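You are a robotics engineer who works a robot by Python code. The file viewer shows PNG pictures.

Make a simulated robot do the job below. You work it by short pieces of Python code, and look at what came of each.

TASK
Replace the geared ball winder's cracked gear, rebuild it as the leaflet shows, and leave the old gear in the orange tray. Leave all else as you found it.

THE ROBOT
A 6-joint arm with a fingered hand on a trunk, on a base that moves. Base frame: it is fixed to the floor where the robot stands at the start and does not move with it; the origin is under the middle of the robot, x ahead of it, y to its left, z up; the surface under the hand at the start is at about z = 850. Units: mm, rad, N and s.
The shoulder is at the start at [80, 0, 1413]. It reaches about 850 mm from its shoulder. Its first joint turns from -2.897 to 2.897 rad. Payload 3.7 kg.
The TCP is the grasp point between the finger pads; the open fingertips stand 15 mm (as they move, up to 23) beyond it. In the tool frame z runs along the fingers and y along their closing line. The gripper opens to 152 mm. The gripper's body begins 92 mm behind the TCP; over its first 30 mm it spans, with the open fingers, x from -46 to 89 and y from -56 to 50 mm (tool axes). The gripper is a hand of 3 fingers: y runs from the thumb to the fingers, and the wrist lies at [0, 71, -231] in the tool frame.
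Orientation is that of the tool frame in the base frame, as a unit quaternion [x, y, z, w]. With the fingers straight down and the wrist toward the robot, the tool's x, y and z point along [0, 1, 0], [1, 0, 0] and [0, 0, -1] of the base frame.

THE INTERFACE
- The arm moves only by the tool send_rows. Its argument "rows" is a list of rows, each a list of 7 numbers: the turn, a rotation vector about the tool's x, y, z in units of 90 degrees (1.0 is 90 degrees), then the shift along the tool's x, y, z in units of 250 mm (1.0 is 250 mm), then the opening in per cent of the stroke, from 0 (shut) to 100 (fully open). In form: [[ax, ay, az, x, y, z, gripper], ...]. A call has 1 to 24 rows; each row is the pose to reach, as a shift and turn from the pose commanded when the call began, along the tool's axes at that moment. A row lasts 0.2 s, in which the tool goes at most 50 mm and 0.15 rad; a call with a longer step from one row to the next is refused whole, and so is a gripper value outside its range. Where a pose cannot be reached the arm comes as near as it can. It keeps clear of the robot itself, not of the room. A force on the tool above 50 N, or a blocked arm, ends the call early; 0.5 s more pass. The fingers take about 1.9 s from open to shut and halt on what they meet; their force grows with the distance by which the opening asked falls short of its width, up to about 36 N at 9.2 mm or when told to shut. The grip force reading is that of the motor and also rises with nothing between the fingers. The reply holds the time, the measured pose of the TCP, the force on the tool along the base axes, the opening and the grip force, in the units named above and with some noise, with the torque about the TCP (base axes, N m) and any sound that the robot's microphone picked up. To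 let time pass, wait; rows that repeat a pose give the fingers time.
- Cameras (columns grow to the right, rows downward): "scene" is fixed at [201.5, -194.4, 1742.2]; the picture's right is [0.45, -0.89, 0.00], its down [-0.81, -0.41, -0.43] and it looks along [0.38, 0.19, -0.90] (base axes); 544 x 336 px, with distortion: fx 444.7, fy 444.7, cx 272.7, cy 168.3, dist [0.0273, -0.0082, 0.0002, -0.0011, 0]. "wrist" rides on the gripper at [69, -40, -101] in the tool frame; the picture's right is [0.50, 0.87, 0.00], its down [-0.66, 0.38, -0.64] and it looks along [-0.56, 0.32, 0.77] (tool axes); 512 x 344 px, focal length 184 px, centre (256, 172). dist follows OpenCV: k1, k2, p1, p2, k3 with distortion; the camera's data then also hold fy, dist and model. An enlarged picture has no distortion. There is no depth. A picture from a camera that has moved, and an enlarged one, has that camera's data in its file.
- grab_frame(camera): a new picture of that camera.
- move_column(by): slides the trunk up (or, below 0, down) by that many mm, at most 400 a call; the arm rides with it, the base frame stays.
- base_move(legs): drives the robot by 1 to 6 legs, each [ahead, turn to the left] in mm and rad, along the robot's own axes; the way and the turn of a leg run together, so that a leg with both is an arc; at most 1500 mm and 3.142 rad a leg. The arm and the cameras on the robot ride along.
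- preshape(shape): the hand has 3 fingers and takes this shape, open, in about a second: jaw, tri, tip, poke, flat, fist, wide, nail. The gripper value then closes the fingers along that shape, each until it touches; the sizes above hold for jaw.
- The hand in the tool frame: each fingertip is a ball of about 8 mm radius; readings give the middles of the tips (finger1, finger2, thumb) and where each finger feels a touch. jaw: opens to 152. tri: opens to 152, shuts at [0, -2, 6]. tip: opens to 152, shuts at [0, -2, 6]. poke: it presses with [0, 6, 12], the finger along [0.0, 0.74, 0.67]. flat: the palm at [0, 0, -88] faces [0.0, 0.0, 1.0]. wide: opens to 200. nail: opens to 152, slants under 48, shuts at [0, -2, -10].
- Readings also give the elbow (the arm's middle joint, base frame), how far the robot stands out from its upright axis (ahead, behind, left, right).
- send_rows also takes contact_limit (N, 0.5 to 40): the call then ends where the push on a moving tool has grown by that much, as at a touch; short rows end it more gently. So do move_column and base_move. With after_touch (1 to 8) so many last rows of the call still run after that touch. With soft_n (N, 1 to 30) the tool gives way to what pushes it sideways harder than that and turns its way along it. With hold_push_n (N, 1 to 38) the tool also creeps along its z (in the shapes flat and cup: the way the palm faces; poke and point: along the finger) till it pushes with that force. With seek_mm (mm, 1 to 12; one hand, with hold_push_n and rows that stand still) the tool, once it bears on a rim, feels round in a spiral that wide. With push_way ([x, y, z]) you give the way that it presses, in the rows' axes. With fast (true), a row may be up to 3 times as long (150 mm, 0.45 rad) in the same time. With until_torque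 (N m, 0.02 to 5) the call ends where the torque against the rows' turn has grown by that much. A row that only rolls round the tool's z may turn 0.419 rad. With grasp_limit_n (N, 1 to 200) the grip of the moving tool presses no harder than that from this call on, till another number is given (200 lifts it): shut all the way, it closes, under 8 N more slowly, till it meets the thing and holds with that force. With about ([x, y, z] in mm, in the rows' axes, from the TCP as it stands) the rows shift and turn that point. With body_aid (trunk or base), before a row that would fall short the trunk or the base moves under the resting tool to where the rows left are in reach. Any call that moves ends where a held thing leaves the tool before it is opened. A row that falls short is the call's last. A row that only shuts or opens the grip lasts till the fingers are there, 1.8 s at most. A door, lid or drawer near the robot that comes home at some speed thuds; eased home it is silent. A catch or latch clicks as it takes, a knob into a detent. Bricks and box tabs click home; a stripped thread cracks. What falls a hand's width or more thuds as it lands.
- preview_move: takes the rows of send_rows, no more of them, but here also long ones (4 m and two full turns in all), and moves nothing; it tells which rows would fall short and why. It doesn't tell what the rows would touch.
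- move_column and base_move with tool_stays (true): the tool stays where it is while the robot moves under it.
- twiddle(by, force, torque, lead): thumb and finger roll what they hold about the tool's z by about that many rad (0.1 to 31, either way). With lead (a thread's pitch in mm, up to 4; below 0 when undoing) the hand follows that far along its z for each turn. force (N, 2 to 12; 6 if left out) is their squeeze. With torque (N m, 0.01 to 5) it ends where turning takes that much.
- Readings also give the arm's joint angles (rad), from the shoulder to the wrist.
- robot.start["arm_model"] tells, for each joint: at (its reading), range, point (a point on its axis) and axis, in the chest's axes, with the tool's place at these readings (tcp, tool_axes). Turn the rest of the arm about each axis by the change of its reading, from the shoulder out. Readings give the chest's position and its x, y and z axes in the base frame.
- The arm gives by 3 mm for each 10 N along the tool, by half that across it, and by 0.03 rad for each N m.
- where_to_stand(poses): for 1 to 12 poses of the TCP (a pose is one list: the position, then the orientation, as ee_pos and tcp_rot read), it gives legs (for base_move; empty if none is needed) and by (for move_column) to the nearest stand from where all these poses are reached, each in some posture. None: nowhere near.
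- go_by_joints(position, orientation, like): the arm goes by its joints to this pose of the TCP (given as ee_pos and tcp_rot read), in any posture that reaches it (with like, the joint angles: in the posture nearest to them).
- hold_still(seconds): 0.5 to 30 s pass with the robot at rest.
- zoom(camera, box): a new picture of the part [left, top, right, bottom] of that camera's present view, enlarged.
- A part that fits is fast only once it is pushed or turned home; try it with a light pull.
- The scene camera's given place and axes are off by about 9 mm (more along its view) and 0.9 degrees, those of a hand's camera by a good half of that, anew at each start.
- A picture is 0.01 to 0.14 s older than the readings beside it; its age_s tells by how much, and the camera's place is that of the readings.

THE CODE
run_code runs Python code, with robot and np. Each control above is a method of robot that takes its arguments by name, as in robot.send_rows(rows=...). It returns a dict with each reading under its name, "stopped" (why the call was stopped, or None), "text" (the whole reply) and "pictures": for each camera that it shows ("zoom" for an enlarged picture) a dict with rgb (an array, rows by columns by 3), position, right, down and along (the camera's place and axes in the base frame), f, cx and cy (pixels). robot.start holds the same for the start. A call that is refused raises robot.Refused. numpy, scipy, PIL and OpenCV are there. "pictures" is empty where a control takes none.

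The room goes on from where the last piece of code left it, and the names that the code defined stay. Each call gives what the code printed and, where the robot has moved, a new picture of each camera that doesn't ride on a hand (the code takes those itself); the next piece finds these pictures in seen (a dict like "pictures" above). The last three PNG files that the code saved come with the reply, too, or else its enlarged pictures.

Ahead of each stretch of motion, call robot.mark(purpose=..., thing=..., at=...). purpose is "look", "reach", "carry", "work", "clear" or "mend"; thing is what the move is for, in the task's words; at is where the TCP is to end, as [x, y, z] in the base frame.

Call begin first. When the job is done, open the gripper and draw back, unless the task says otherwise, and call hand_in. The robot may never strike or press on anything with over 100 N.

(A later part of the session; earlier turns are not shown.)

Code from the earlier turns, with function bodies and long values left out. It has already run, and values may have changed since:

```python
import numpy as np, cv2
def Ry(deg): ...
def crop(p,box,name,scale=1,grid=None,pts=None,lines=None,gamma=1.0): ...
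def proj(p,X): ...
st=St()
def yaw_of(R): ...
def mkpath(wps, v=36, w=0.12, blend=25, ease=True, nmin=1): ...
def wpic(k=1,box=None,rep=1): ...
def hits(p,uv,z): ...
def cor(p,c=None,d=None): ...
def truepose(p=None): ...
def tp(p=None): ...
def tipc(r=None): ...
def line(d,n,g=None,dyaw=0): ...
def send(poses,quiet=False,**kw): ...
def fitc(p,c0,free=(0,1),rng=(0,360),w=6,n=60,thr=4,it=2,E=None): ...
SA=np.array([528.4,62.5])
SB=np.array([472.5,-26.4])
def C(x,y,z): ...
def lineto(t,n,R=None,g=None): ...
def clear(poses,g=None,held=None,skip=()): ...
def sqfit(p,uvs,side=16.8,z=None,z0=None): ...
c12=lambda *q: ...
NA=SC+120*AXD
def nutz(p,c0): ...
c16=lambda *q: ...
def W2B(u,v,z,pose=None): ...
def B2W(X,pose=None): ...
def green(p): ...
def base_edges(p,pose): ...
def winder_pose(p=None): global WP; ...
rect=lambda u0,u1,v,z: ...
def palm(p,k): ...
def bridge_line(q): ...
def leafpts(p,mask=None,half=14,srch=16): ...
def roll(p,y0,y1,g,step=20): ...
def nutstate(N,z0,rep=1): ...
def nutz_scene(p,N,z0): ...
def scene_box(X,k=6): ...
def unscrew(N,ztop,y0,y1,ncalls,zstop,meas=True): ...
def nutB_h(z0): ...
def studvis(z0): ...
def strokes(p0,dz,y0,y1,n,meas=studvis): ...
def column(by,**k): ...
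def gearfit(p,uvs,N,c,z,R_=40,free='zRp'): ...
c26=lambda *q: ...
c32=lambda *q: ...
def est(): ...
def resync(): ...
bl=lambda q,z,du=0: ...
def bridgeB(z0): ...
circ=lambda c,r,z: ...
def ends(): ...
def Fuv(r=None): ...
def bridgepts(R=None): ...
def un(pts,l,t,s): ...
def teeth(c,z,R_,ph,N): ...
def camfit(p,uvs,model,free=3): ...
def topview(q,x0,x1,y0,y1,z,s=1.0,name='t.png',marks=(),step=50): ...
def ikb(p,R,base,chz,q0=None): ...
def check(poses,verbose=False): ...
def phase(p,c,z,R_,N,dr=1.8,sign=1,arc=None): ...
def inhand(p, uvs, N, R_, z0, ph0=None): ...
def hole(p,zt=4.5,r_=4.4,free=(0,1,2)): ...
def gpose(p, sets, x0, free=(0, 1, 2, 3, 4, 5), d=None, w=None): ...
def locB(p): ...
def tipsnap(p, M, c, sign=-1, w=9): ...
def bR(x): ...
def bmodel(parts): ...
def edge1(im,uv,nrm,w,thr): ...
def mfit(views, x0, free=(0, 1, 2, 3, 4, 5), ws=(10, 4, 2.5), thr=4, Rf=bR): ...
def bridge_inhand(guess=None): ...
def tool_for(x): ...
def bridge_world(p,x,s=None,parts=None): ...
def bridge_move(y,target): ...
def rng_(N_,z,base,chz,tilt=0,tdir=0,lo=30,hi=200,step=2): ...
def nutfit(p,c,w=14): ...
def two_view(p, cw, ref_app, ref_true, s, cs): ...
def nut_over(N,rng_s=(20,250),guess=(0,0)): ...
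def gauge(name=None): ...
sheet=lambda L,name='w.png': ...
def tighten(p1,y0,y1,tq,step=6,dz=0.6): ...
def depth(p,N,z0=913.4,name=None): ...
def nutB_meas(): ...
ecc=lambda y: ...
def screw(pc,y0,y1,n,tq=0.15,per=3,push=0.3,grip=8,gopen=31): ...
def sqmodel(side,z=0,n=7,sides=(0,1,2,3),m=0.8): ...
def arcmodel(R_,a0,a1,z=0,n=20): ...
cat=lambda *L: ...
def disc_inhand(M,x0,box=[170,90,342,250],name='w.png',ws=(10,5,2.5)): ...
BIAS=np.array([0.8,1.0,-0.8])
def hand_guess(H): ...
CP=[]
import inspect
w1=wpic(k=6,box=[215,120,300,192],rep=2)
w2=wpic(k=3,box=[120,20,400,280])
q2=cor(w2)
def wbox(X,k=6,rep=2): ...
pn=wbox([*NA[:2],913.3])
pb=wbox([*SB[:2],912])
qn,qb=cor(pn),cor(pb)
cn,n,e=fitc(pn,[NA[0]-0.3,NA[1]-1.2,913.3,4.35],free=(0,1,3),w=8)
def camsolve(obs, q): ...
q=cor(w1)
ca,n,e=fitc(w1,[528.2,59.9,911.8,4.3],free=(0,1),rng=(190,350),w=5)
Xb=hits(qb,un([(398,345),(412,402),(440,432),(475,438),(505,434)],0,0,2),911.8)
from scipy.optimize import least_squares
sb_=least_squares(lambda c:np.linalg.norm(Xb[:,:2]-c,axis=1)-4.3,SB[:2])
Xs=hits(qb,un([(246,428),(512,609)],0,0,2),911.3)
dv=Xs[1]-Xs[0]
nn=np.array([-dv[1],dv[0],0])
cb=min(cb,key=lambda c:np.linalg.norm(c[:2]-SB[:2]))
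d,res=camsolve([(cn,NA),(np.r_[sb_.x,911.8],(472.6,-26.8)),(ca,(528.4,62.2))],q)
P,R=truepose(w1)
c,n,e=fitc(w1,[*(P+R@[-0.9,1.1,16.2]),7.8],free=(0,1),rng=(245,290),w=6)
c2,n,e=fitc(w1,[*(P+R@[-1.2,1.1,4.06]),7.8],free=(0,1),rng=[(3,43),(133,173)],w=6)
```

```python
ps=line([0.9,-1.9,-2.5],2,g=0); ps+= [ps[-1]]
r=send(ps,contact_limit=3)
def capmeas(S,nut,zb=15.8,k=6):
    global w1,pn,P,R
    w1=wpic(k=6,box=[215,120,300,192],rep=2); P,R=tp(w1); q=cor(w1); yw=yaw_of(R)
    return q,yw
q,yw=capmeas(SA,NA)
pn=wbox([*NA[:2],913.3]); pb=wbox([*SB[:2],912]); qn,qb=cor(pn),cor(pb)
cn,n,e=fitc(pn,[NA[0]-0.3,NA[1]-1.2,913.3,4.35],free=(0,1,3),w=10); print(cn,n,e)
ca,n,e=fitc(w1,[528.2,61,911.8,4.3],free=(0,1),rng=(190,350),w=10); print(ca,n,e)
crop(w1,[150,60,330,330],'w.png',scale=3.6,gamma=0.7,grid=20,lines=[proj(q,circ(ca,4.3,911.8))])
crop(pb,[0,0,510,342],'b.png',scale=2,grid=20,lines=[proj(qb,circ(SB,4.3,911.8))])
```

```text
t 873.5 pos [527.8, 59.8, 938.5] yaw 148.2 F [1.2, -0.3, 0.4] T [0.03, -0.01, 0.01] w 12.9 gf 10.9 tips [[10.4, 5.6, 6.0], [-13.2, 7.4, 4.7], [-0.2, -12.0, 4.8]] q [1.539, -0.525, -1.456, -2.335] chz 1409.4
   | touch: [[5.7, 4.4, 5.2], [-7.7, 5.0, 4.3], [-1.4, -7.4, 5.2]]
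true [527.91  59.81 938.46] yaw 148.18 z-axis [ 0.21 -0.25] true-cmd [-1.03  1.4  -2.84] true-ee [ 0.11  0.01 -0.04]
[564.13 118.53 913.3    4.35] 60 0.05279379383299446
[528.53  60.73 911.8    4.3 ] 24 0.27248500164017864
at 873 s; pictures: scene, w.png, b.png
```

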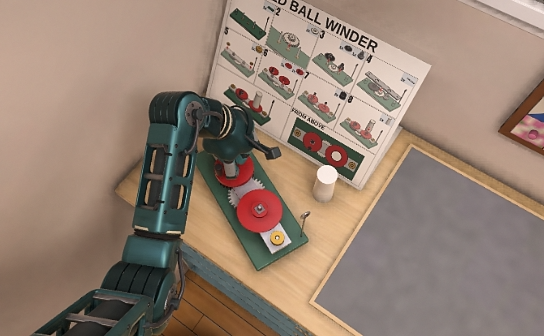

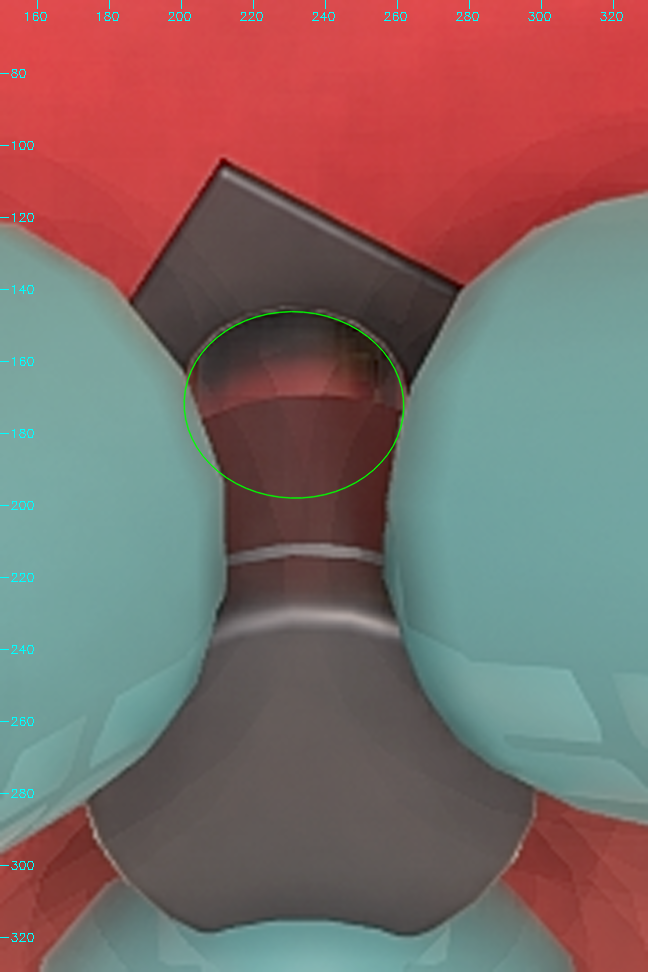

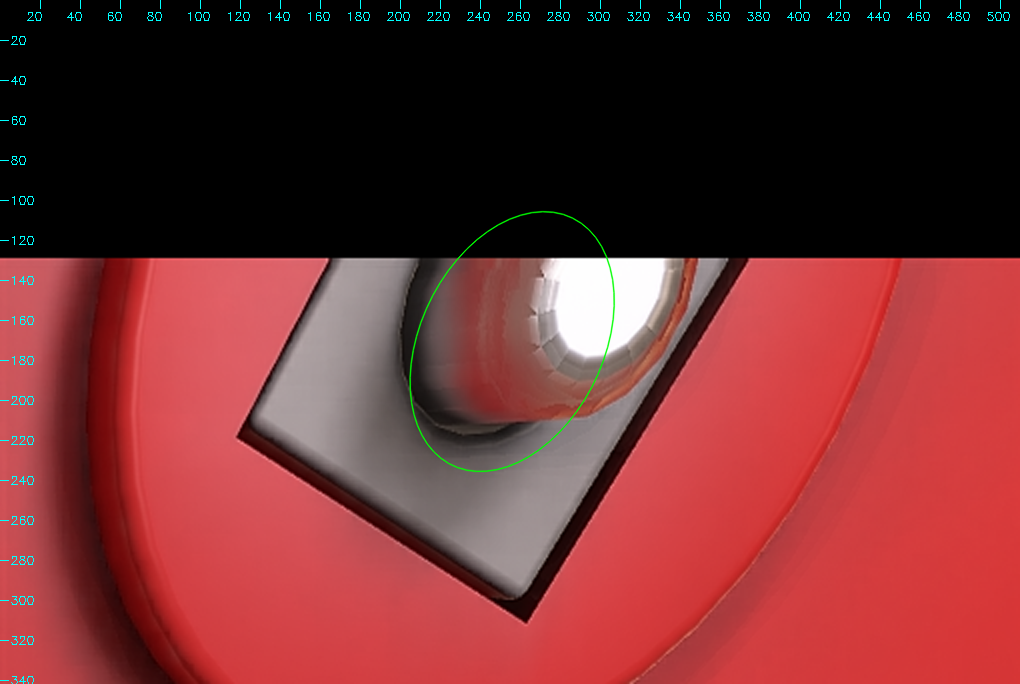

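```python
Xb=hits(qb,un([(401,330),(404,378),(418,408),(443,430),(478,435),(505,430)],0,0,2),911.8)
sb_=least_squares(lambda c:np.linalg.norm(Xb[:,:2]-c,axis=1)-4.3,SB[:2]); print(sb_.x,sb_.fun)
d,res=camsolve([(cn,NA),(np.r_[sb_.x,911.8],(472.6,-26.8)),(ca,(528.4,62.2))],q); print('d',d,res)
print('TCP',P+d)
for zb in (15.6,16.2):
    c,n,e=fitc(w1,[*(P+R@[-0.9,1.1,zb]),7.8],free=(0,1),rng=(245,290),w=6); print('bottom',c[:3]+d,'tool',(c[:3]-P)@R)
print('shaft',np.array([528.4,62.2])+res[4:])
```

```text
[473.22 -27.64] [ 0.01  0.01 -0.01  0.   -0.03  0.04]
d [-0.18  0.83  0.56] [-0.21  0.31  0.23 -0.02 -0.02 -0.29]
TCP [527.73  60.64 939.01]
bottom [527.43  61.8  923.41] tool [-0.85  0.96 15.6 ]
bottom [527.42  62.18 922.81] tool [-1.17  1.16 16.2 ]
shaft [528.38  61.91]
at 873 s; pictures: none, as the robot has not moved
```

```python
p0=st.p.copy()
ps=[(p0+[0.7,0.1,-1.5],st.R,0)]+[(p0+[0.7,0.1,-z],st.R,0) for z in (3,4.5,6,7.5)]
ps+=[ps[-1]]
r=send(ps,contact_limit=3)
q,yw=capmeas(SA,NA)
crop(w1,[150,60,330,330],'w.png',scale=3.6,gamma=0.7,grid=20)
```

```text
t 875.2 pos [528.7, 60.8, 932.1] yaw 148.2 F [0.1, 0.3, 0.2] T [-0.02, 0.01, -0.02] w 13.5 gf 10.4 tips [[11.5, 7.3, 4.8], [-13.2, 7.4, 4.7], [-0.2, -12.0, 4.8]] q [1.511, -0.529, -1.433, -2.321] chz 1409.4
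   | touch: [[6.3, 3.5, 6.3], [-8.1, 4.9, 4.9], [-1.5, -6.2, 5.1]]
true [528.86  61.57 931.82] yaw 148.16 z-axis [ 0.11 -0.27] true-cmd [-0.79  3.06 -1.98] true-ee [ 0.16  0.77 -0.28]
at 875 s; pictures: scene, w.png
```

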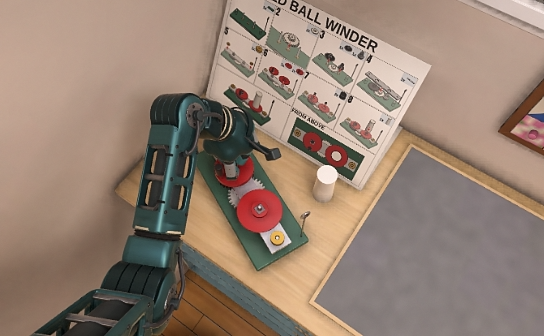

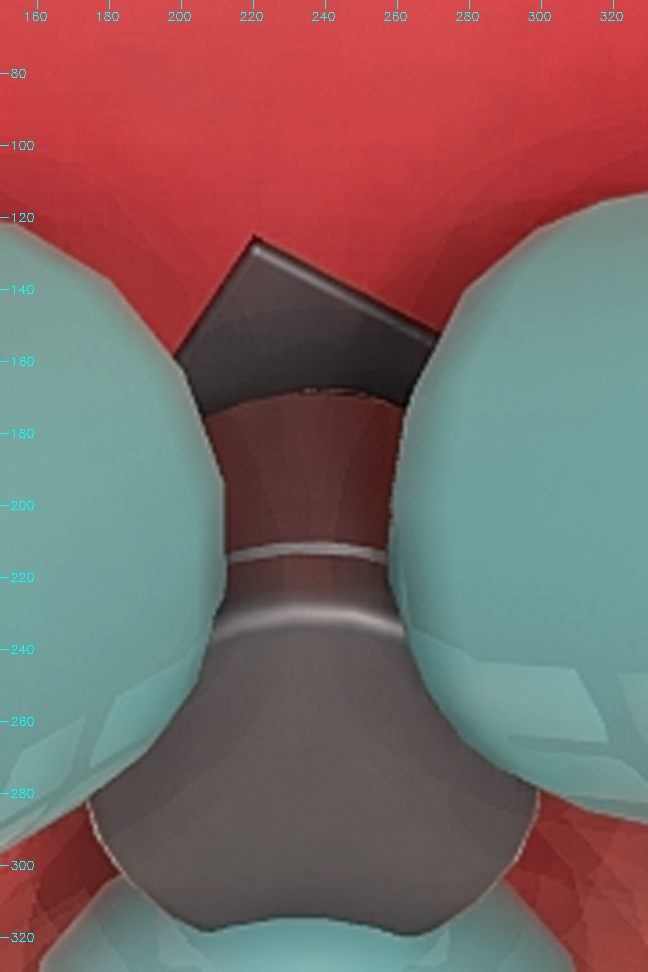

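```python
robot.mark(purpose='work',thing='first black cap',at=[528.6,61.2,928])
p0=st.p.copy()
ps=[(p0+[0,0,-z],st.R,0) for z in (1.2,2.4,3.6,4.8,6,7,8)]
ps+=[ps[-1]]
r=send(ps,contact_limit=11,grasp_limit_n=18)
q,yw=capmeas(SA,NA)
crop(w1,[150,60,330,330],'w.png',scale=3.6,gamma=0.7,grid=20)
```

```text
t 877.3 pos [527.8, 60.9, 926.9] yaw 148.2 F [-0.5, -0.9, 5.6] T [0.0, 0.0, -0.02] w 13.3 gf 17.5 tips [[10.3, 6.5, 5.6], [-12.8, 6.7, 4.5], [-0.2, -12.0, 4.8]] q [1.496, -0.531, -1.414, -2.309] chz 1409.1
   | touch: [[5.9, 4.1, 2.4], [-7.7, 5.0, 4.4], [-0.6, -6.2, 4.5]]
true [528.46  59.66 927.45] yaw 148.17 z-axis [ 0.52 -0.34] true-cmd [-1.18  1.14  1.65] true-ee [ 0.66 -1.24  0.55]
at 877 s; pictures: scene, w.png
```

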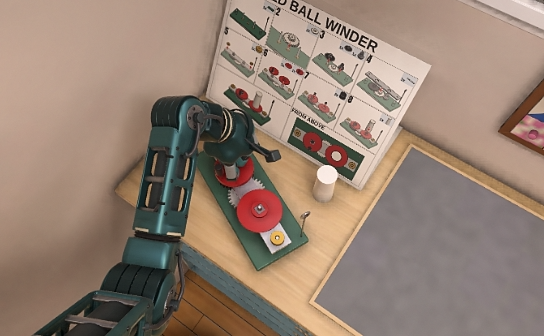

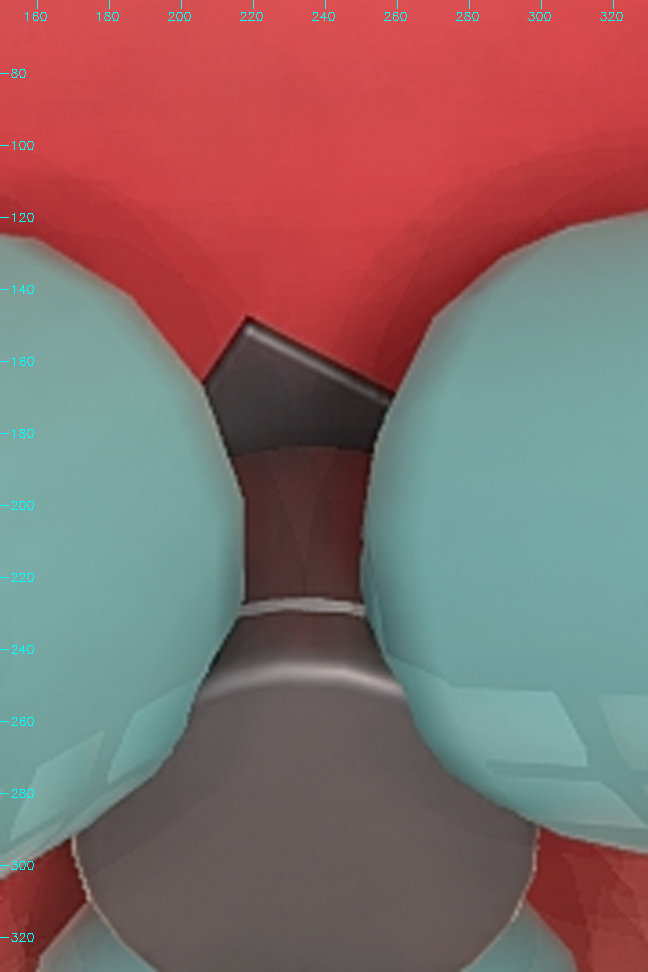

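```python
pn=wbox([*NA[:2],913.3]); pb=wbox([*SB[:2],912]); qn,qb=cor(pn),cor(pb)
cn,n,e=fitc(pn,[NA[0]-0.3,NA[1]-1.8,913.3,4.35],free=(0,1,3),w=12); print(cn,n,e)
crop(pb,[0,0,510,342],'b.png',scale=2,grid=20,lines=[proj(qb,circ(SB,4.3,911.8))])
crop(w1,[150,100,330,370],'w.png',scale=3.6,gamma=0.7,grid=20)
print(r['text'])
```

```text
[563.81 118.97 913.3    4.38] 60 0.03973009160178108
time: 877.3
ee_pos: [527.8, 60.9, 926.9]
tcp_rot: [-0.486, 0.874, -0.004, 0.002]
wrist_force: [-0.5, -0.9, 5.6]
ft_torque: [0.0, 0.0, -0.02]
grip_width: 13.3
gripper_force: 17.5
shape: tip
fingertips: [[10.3, 6.5, 5.6], [-12.8, 6.7, 4.5], [-0.2, -12.0, 4.8]]
touch: [[5.9, 4.1, 2.4], [-7.7, 5.0, 4.4], [-0.6, -6.2, 4.5]]
joint angles: [-0.298, 0.393, 0.0, 1.496, -0.531, -1.414, -2.309]
elbow: [221.4, 16.9, 1107.7]
joints allow a turn about the tool's z of: [1.222, -0.524]
trunk travel left (down, up): [-770.0, 70.0]
robot x, y, heading: [-12.2, -37.4, 0.02]
stands out: [599.0, 268.0, 304.0, 304.0]
chest position: [-14.3, -36.7, 1409.1]
chest axes: [[0.9997, 0.0225, 0.0008], [-0.0225, 0.9997, 0.0002], [-0.0008, -0.0002, 1.0]]
at 877 s; pictures: b.png, w.png
```

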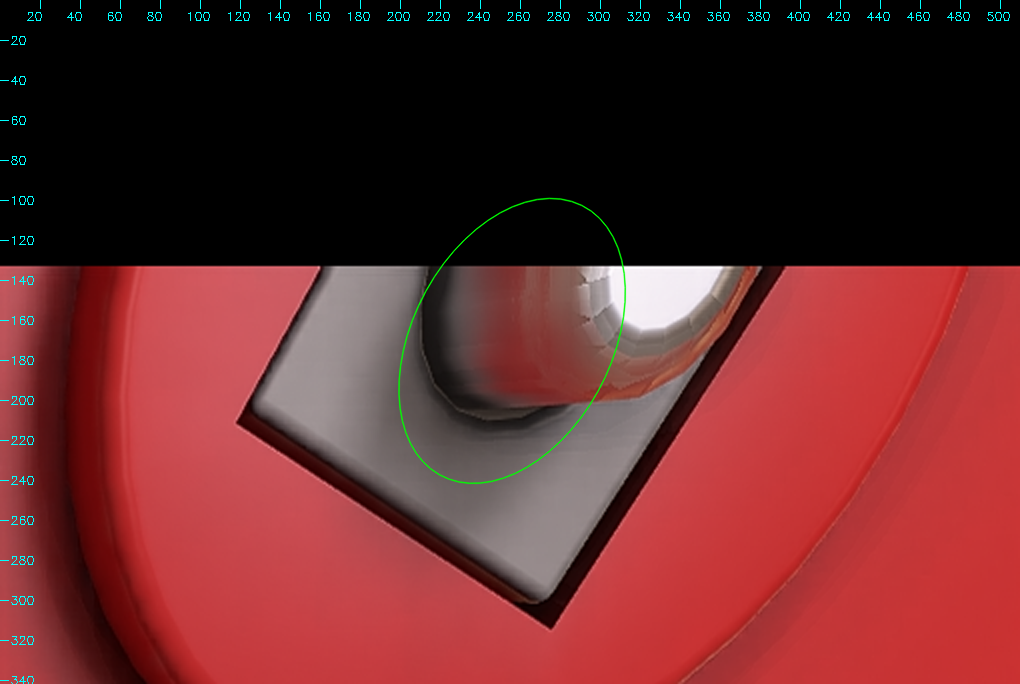

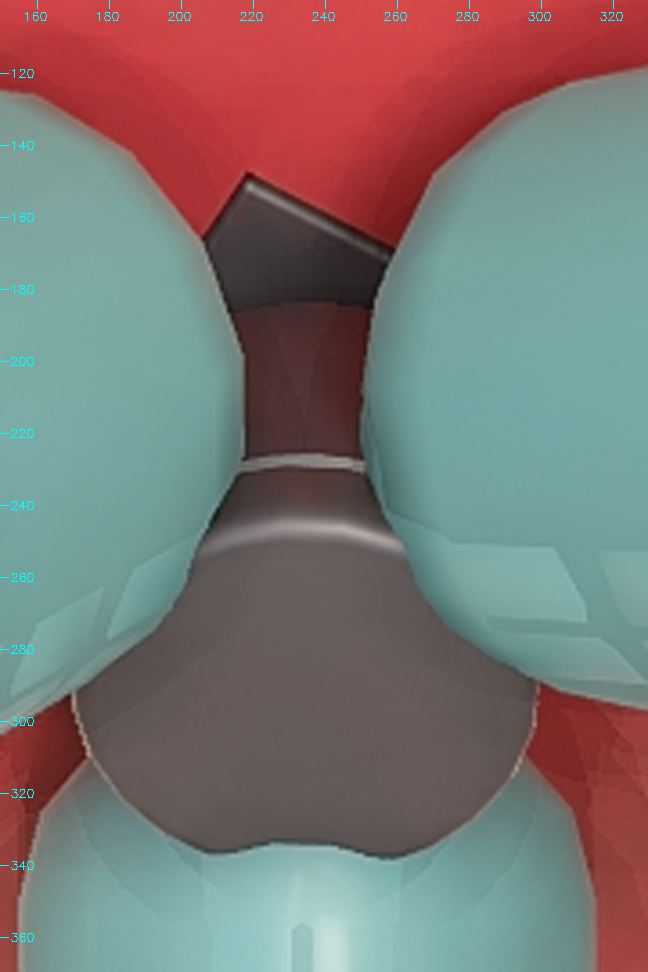

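```python
robot.mark(purpose='work',thing='first black cap',at=[528.5,61.8,939])
p0=st.p.copy(); R_=st.R
ps=[(p0+[0,0,2.5],R_,24),(p0+[0,0,3],R_,24),(p0+[0,0.3,11],R_,24),(p0+[0,0.6,20],R_,24),(p0+[0,0.6,21],R_,0),(p0+[0,0.6,21],R_,0)]
r=send(ps,grasp_limit_n=15)
q,yw=capmeas(SA,NA)
pn=wbox([*NA[:2],913.3]); cn,n,e=fitc(pn,[NA[0]-0.3,NA[1]-1.2,913.3,4.35],free=(0,1,3),w=14); print(cn,n,e)
crop(w1,[100,30,380,370],'w.png',scale=3,gamma=0.7,grid=20,lines=[proj(q,circ(SA,7.8,914.5)),proj(q,circ(SA,7.8,927))])
print(tipc())
```

```text
t 879.0 pos [528.3, 61.6, 944.7] yaw 148.2 F [0.2, 0.1, 0.6] T [0.01, 0.04, -0.01] w 0.0 gf 0.7 tips [[8.2, 4.6, 6.7], [-9.1, 4.4, 7.1], [0.4, -7.1, 6.6]] q [1.545, -0.527, -1.471, -2.34] chz 1409.8
true [529.91  61.27 944.43] yaw 148.15 z-axis [ 0.25 -0.27] true-cmd [ 0.27  2.16 -2.37] true-ee [ 1.61 -0.33 -0.27]
[565.03 118.69 913.3    4.36] 60 0.04760919184890047
(array([-0.42,  1.9 ]), np.float64(1.033885503169783))
at 879 s; pictures: scene, w.png
```

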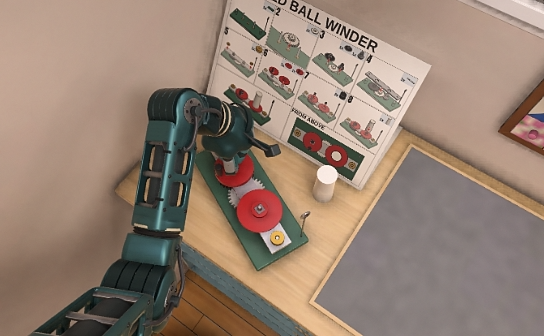

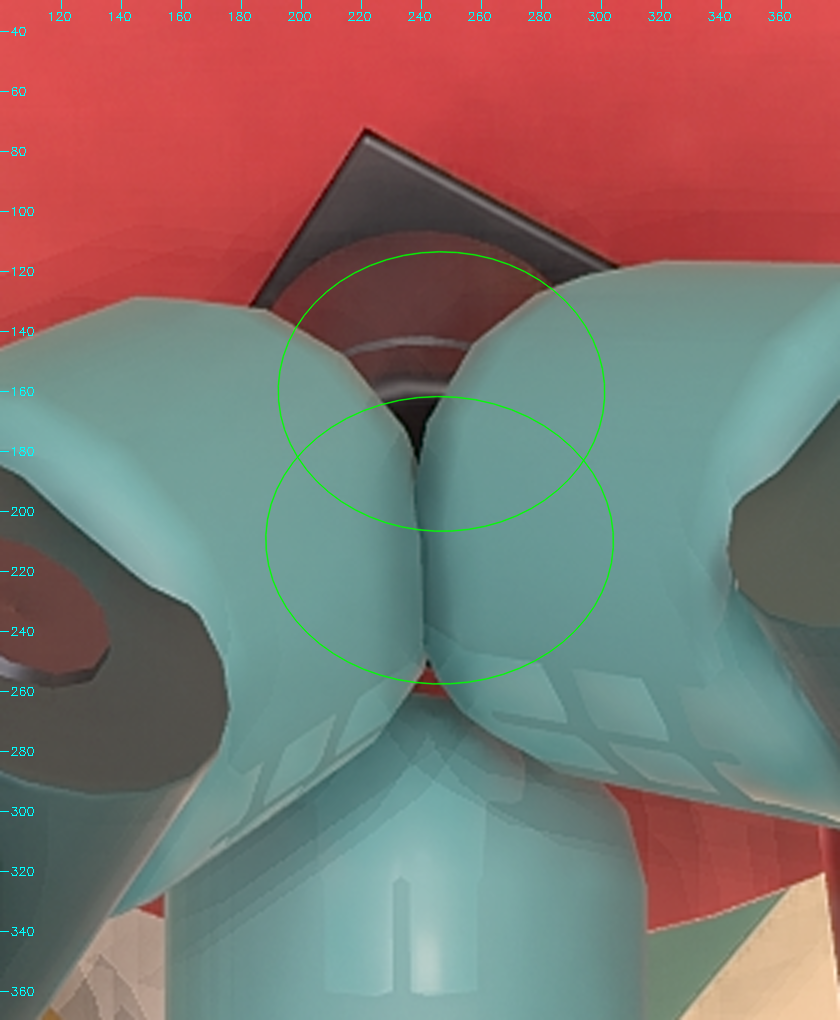

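```python
p0=st.p.copy()
ps=[(p0+[0.2,-0.7,-z],st.R,0) for z in (2,4,5.5,7,8.5,10,11.5,13,14.5)]
ps+=[ps[-1]]
r=send(ps,contact_limit=22,grasp_limit_n=30)
q,yw=capmeas(SA,NA)
crop(w1,[100,30,380,370],'w.png',scale=3,gamma=0.7,grid=20)
```

```text
t 881.5 pos [527.2, 59.2, 940.4] yaw 148.2 F [-1.1, -1.4, 16.5] T [-0.05, 0.1, 0.05] w 0.0 gf 22.0 tips [[5.2, 3.9, 6.1], [-5.9, 2.4, 5.6], [0.2, -5.1, 7.2]] q [1.532, -0.529, -1.45, -2.332] chz 1410.3
   | heard: snap
true [527.29  59.67 940.84] yaw 148.18 z-axis [ 0.6  -0.28] true-cmd [-2.55  1.25  8.54] true-ee [0.09 0.47 0.44]
at 881 s; pictures: scene, w.png
```

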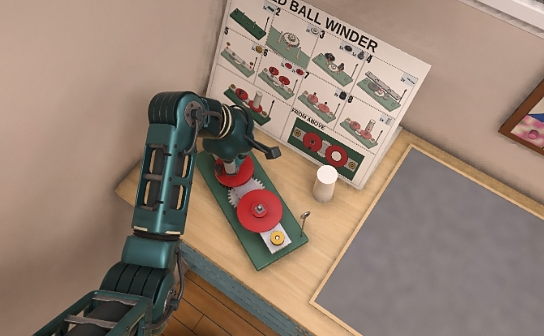

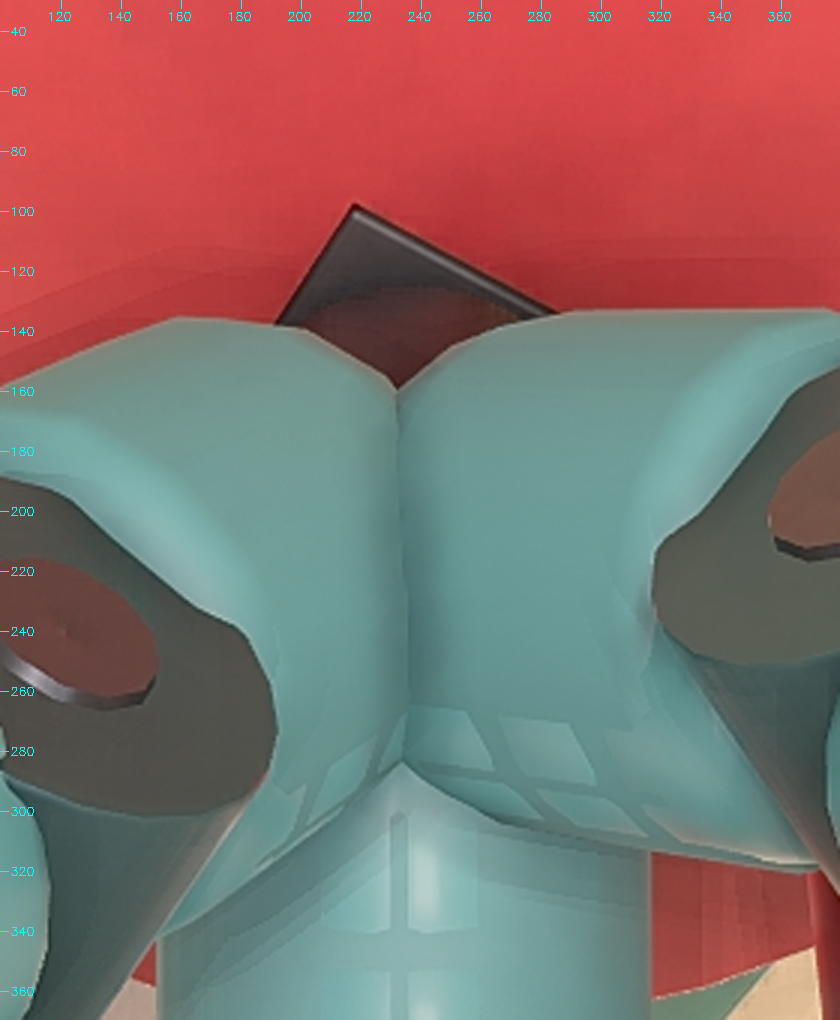

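```python
robot.mark(purpose='work',thing='first black cap (light pull)',at=[528.5,61.5,928.5])
p0=st.p.copy(); R_=st.R; print(p0)
xy=p0[:2]+[0.2,0.6]
ps=[(np.r_[xy,944.5],R_,0),(np.r_[xy,945.5],R_,27),(np.r_[xy,945],R_,27),(np.r_[xy,938],R_,27),(np.r_[xy,932.5],R_,27),(np.r_[xy,930.3],R_,27),(np.r_[xy,930.3],R_,27)]
r=send(ps,grasp_limit_n=12)
q,yw=capmeas(SA,NA)
crop(w1,[100,60,380,400],'w.png',scale=3,gamma=0.7,grid=20,lines=[proj(q,circ(SA,7.8,912.2)),proj(q,circ(SA,7.8,924.6))])
c,n,e=fitc(w1,[528.4,61.5,912.2,7.8],free=(0,1),rng=(200,340),w=10); print('bottom',c,n,e,'tool',(c[:3]-P)@R)
```

```text
[529.85  58.41 932.3 ]
t 883.0 pos [527.8, 59.3, 929.5] yaw 148.2 F [0.8, -0.9, -0.1] T [-0.04, -0.01, -0.03] w 26.1 gf 0.1 tips [[19.3, 11.4, 6.1], [-19.0, 10.3, 6.3], [-0.1, -21.9, 5.7]] q [1.51, -0.527, -1.428, -2.32] chz 1409.9
true [527.73  61.04 928.26] yaw 148.08 z-axis [ 0.2  -0.18] true-cmd [-2.32  2.03 -2.04] true-ee [-0.07  1.74 -1.24]
bottom [528.03  60.35 912.2    7.8 ] 9 0.47800016735244677 tool [ 0.42 -0.55 16.07]
at 883 s; pictures: scene, w.png
```

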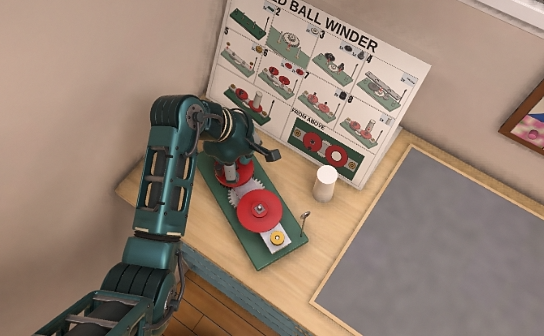

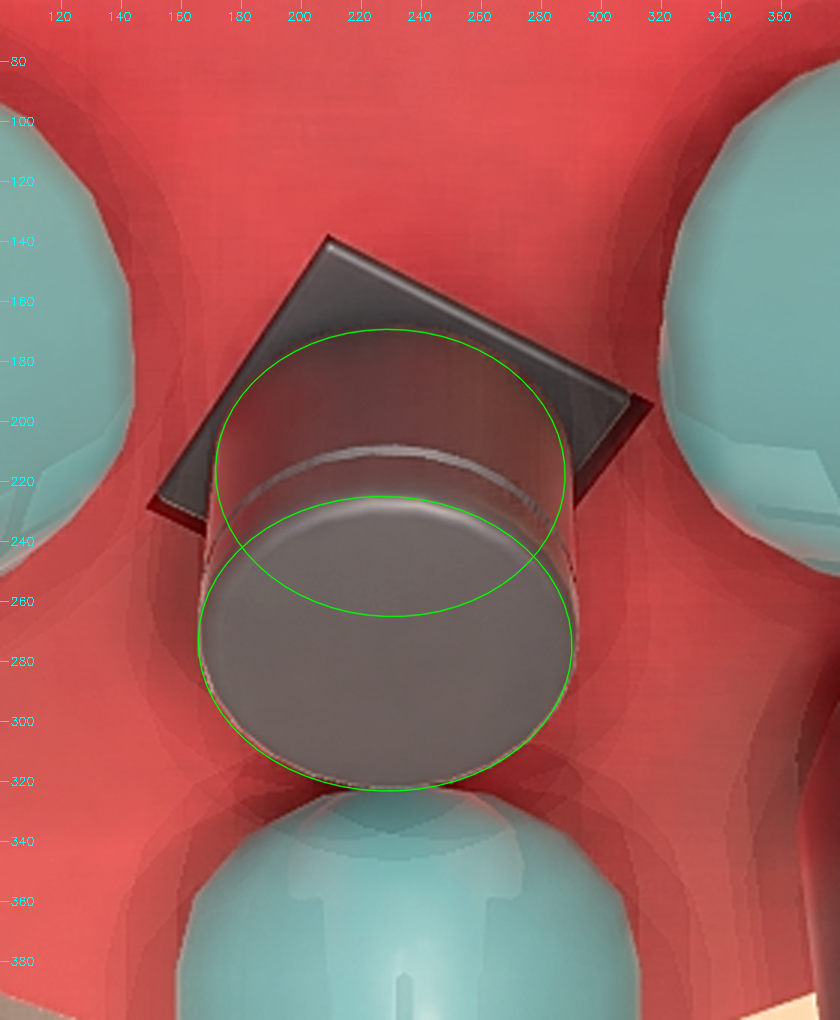

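```python
wseatA=w1
p0=st.p.copy(); R_=st.R
r=send([(p0,R_,0),(p0,R_,0),(p0,R_,0)],grasp_limit_n=14)
r=send([(p0+[0,0,z],R_,0) for z in (0.7,1.4,2.0,2.0,2.0)],contact_limit=3)
q,yw=capmeas(SA,NA)
crop(w1,[100,60,380,400],'w.png',scale=3,gamma=0.7,grid=20)
```

```text
t 884.6 pos [527.7, 59.7, 928.3] yaw 148.2 F [-0.1, -1.0, -0.1] T [-0.01, 0.0, -0.02] w 11.8 gf 9.6 tips [[10.2, 5.8, 5.6], [-14.2, 8.6, 6.1], [-0.9, -11.5, 5.9]] q [1.51, -0.527, -1.426, -2.318] chz 1410.0
   | mean force: [-0.1, -0.14, 0.07]
   | touch: [[4.3, 3.5, 5.5], [-9.0, 4.8, 5.9], [-0.3, -6.7, 6.1]]
t 886.3 pos [528.2, 59.8, 928.5] yaw 148.2 F [-1.6, -0.8, -0.7] T [0.03, 0.04, -0.01] w 11.1 gf 14.3 tips [[10.9, 6.0, 6.1], [-14.2, 8.6, 6.1], [-0.9, -11.5, 5.9]] q [1.508, -0.527, -1.424, -2.318] chz 1410.1
   | mean force: [-2.57, -1.47, -1.22]
   | touch: [[5.8, 3.2, 6.5], [-9.2, 5.4, 6.1], [0.6, -5.4, 5.1]]
   | stopped in row 5: the force on the tool changed by as much as was asked; the commanded pose now lies on the row's line, as far along as the tool got
true [529.32  59.51 928.06] yaw 148.19 z-axis [ 0.28 -0.26] true-cmd [-0.73  0.49 -2.24] true-ee [ 1.12 -0.29 -0.44]
at 886 s; pictures: scene, w.png
```

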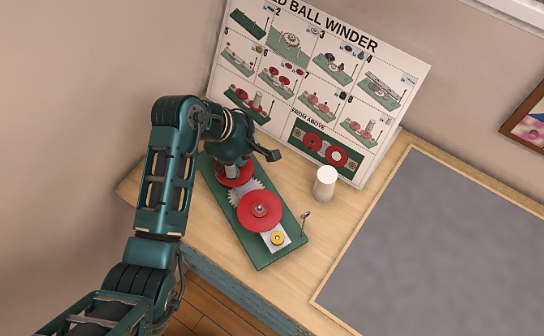

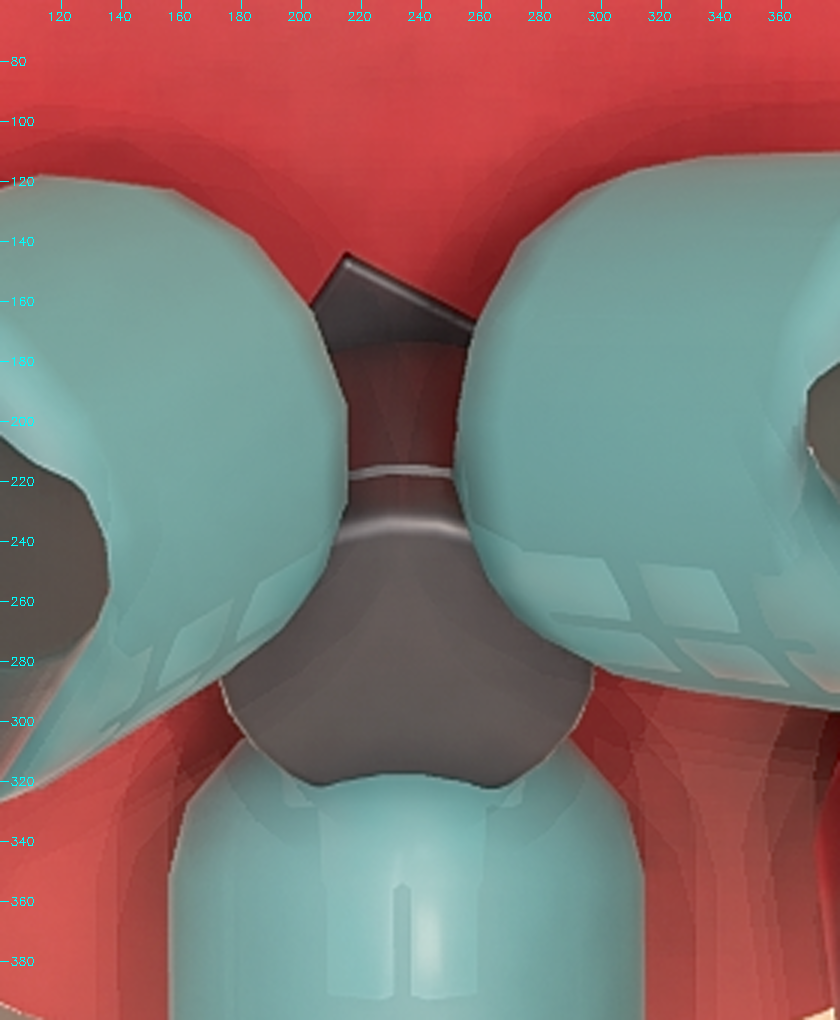

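```python
p0=st.p.copy(); R_=st.R
r=send([(p0+[-0.5,-0.3,z],R_,0) for z in (0.9,1.8,1.8,1.8)])
q,yw=capmeas(SA,NA)
crop(w1,[100,60,380,400],'w.png',scale=3,gamma=0.7,grid=20)
```

```text
t 887.6 pos [528.1, 59.6, 930.5] yaw 148.2 F [-1.1, -1.9, -5.2] T [-0.01, 0.06, 0.02] w 11.3 gf 14.3 tips [[10.3, 5.3, 6.1], [-14.2, 8.6, 6.1], [0.1, -12.5, 4.7]] q [1.513, -0.527, -1.431, -2.321] chz 1410.0
   | mean force: [-0.67, -0.48, -4.64]
   | touch: [[5.1, 3.3, 6.9], [-8.9, 4.9, 5.5], [0.2, -5.6, 6.0]]
true [528.6   59.84 930.5 ] yaw 148.23 z-axis [ 0.13 -0.29] true-cmd [-0.95  1.13 -1.6 ] true-ee [ 0.5   0.24 -0.  ]
at 888 s; pictures: scene, w.png
```

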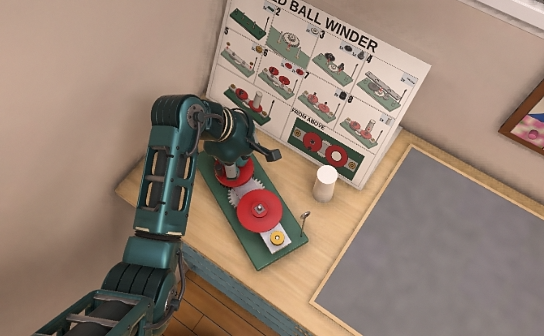

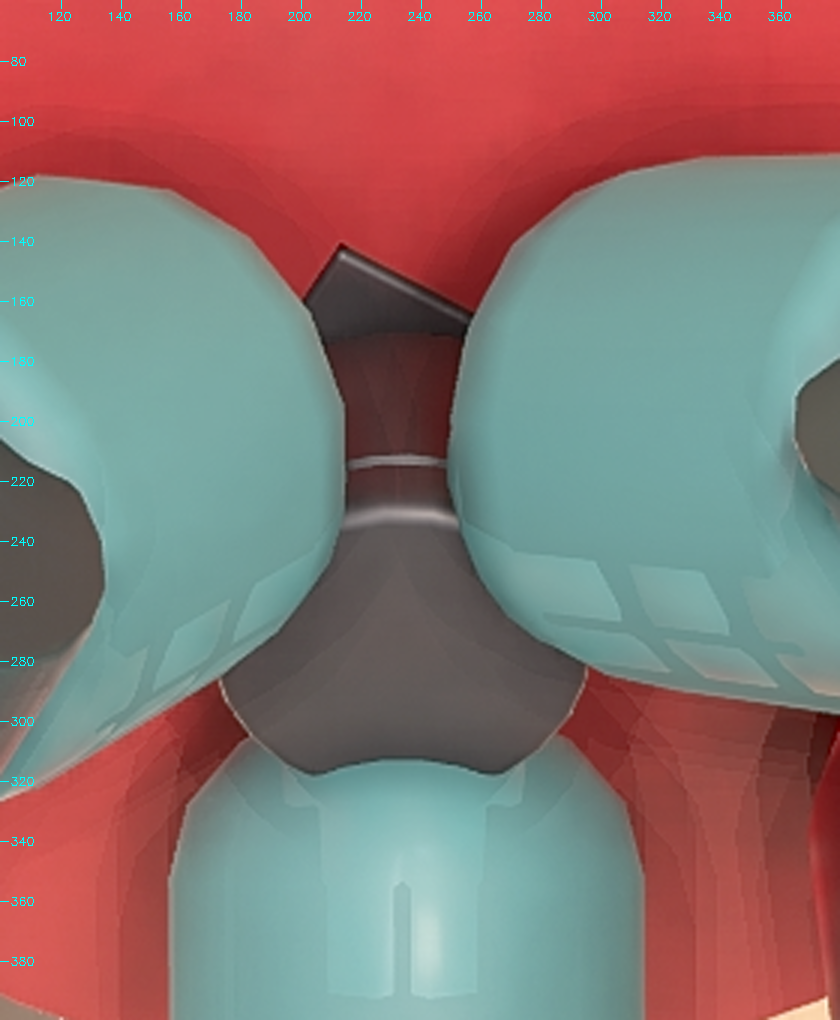

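```python
p0=st.p.copy(); R_=st.R
sv=(st.p.copy(),st.R.copy(),st.g)
pre=[(p0+[0,0,-1.5],R_,27),(p0+[0,0,-1.5],R_,27)]
st.g=27
tg=np.array([401.0,172.4])+[-0.3,-0.4]
ps=mkpath([(p0+[0,0,32],None,27),(C(500,90,972),150,30),(C(425,150,935),158,30),(C(*tg,903),160,30),(C(*tg,880),160,30)],v=34,blend=16)
check(ps); clear(ps)
for p_ in ps: print(p_[0]+BIAS)
st.g=sv[2]
for yw in (125,135,145,150):
    st.p,st.R=C(472.5,-26.6,928),Ry(yw); print(yw); clear([(st.p,st.R,27)],g=27); 
st.p,st.R,st.g=sv
```

```text
rows 9 ik err 0.0 q5min -1.61 q6min -2.37 q3min 1.55
clear {'wall': 27, 'shaftA': 9, 'studA': 42, 'nutA': 33, 'crank': 8, 'spoolW': 39}
[530.35  59.71 944.68]
[522.    68.05 965.13]
[499.01  90.26 969.39]
[474.78 110.18 959.56]
[450.41 129.68 947.53]
[426.79 148.78 934.22]
[408.14 165.26 912.56]
[400.7  172.   890.03]
[400.7 172.  880. ]
125
clear {'guide': 35, 'shaftB': 6, 'nutB': 37, 'crank': 36, 'spoolW': 3}
135
clear {'guide': 27, 'shaftB': 6, 'nutB': 33, 'crank': 37, 'spoolW': 3}
145
clear {'guide': 22, 'shaftB': 6, 'nutB': 30, 'crank': 39, 'spoolW': 3}
150
clear {'guide': 21, 'shaftB': 6, 'nutB': 29, 'crank': 40, 'spoolW': 3}
at 888 s; pictures: none, as the robot has not moved
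```

```python
robot.mark(purpose='clear',thing='first black cap',at=[529,61,960])
r=send(pre,quiet=True)
robot.mark(purpose='reach',thing='second black cap',at=[401.0,172.4,866])
ps=mkpath([(p0+[0,0,34],None,27),(C(500,90,974),150,30),(C(425,150,935),158,30),(C(*tg,903),160,30),(C(*tg,883),160,30)],v=32,blend=16)
ps+=[ps[-1]]
r=send(ps)
w1=wpic(k=6,box=[215,120,300,192],rep=2); P,R=tp(w1); q=cor(w1)
c,n,e=fitc(w1,[CP[1][0],CP[1][1]-1,863.0,7.8],free=(0,1),rng=(0,360),w=12); print(c,n,e,'tool',(c[:3]-P)@R)
crop(w1,[50,0,460,432],'w.png',scale=2.2,gamma=0.7,grid=20,lines=[proj(q,circ(c,7.8,863)),proj(q,circ(c,7.8,850.9))])
s1=scene_box([528.4,62.3,920]); qs=cor(s1)
crop(s1,[150,60,400,280],'s.png',scale=4,lines=[proj(qs,circ((528.4,62.3),7.8,924.7))],gamma=0.7)
```

```text
t 891.1 pos [398.6, 172.2, 882.2] yaw 160.4 F [-0.5, 0.0, 0.1] T [0.01, 0.03, 0.01] w 29.9 gf 0.0 tips [[19.9, 11.6, 6.0], [-19.9, 11.7, 5.3], [0.0, -23.1, 6.0]] q [1.665, -0.607, -1.464, -2.131] chz 1410.0
true [399.7  173.39 882.05] yaw 160.21 z-axis [ 0.22 -0.36] true-cmd [-0.2   2.39 -1.75] true-ee [ 1.1   1.19 -0.15]
[400.27 173.37 863.     7.8 ] 51 0.33415606324211555 tool [-0.26 -0.44 19.05]
at 891 s; pictures: scene, w.png, s.png
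```

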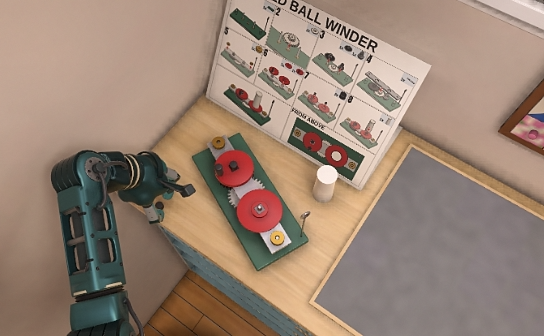

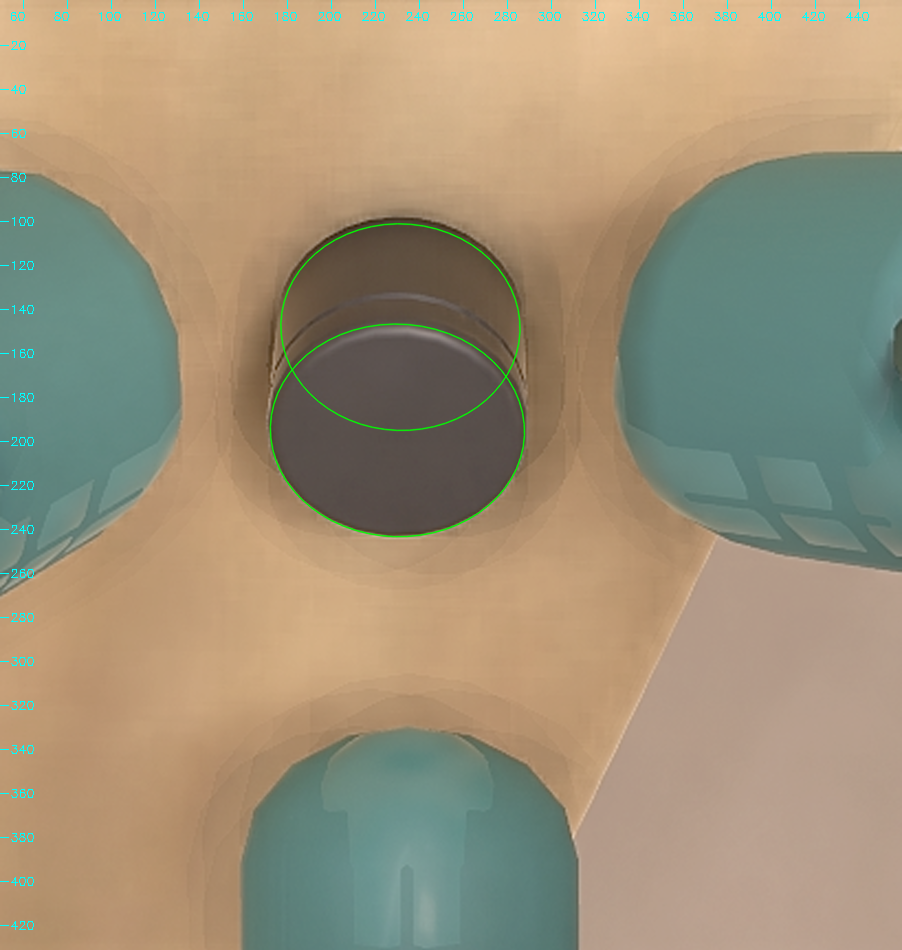

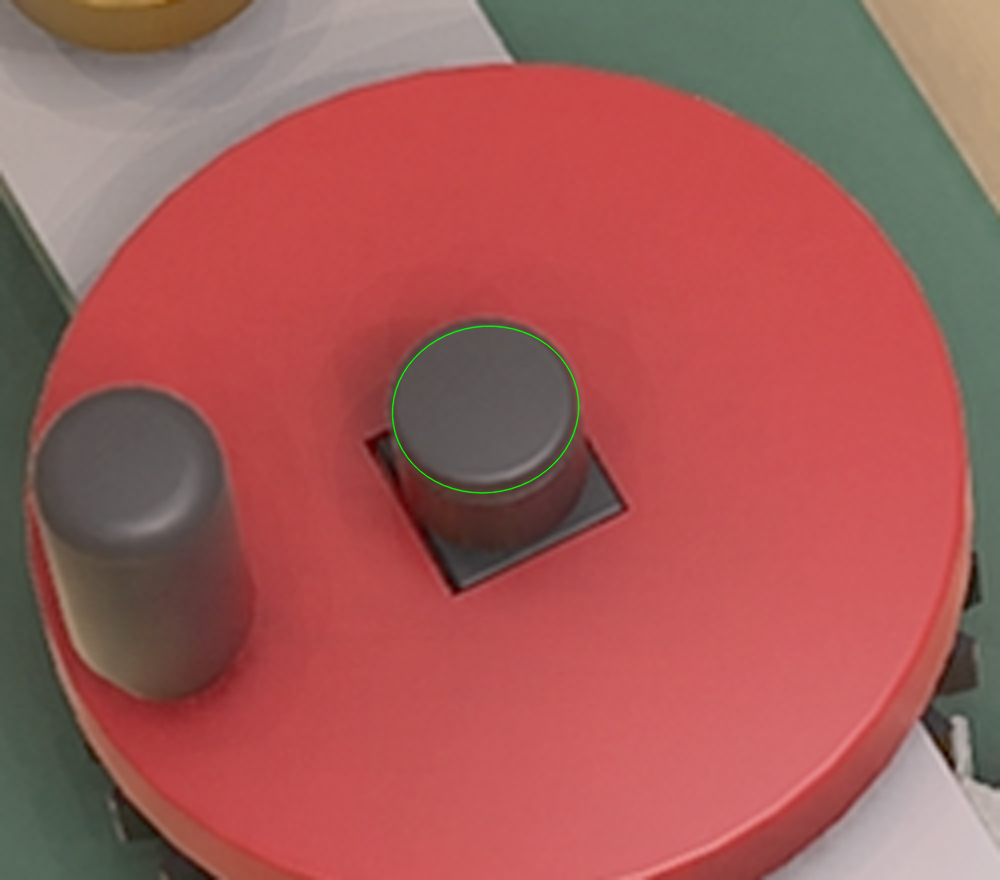

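```python
t=st.p+[0.4,-0.3,0]; t[2]=868.7
ps=lineto(t+[0,0,4],2)+[(t+[0,0,1.5],st.R,st.g),(t,st.R,26),(t,st.R,26)]
r=send(ps,contact_limit=3)
w1=wpic(k=6,box=[215,120,300,192],rep=1); P,R=tp(w1); q=cor(w1)
c,n,e=fitc(w1,[400.3,173,863.0,7.8],free=(0,1),rng=(0,360),w=12); print(c,n,e,'tool',(c[:3]-P)@R)
crop(w1,[50,0,460,432],'w.png',scale=2.2,gamma=0.7,grid=20,lines=[proj(q,circ(c,7.8,863)),proj(q,circ(c,7.8,850.9))])
```

```text
t 892.5 pos [398.6, 170.8, 866.7] yaw 160.4 F [-0.3, -0.2, -0.2] T [0.0, -0.01, 0.03] w 24.4 gf 0.1 tips [[16.1, 8.5, 6.2], [-15.7, 9.6, 4.7], [0.3, -20.4, 6.0]] q [1.62, -0.611, -1.422, -2.101] chz 1410.0
true [399.4  171.97 866.52] yaw 160.25 z-axis [ 0.14 -0.26] true-cmd [-0.9   1.27 -2.18] true-ee [ 0.8   1.17 -0.18]
[400.15 171.53 863.     7.8 ] 50 0.9000247336597846 tool [ 0.14 -0.84  3.52]
at 892 s; pictures: scene, w.png
```

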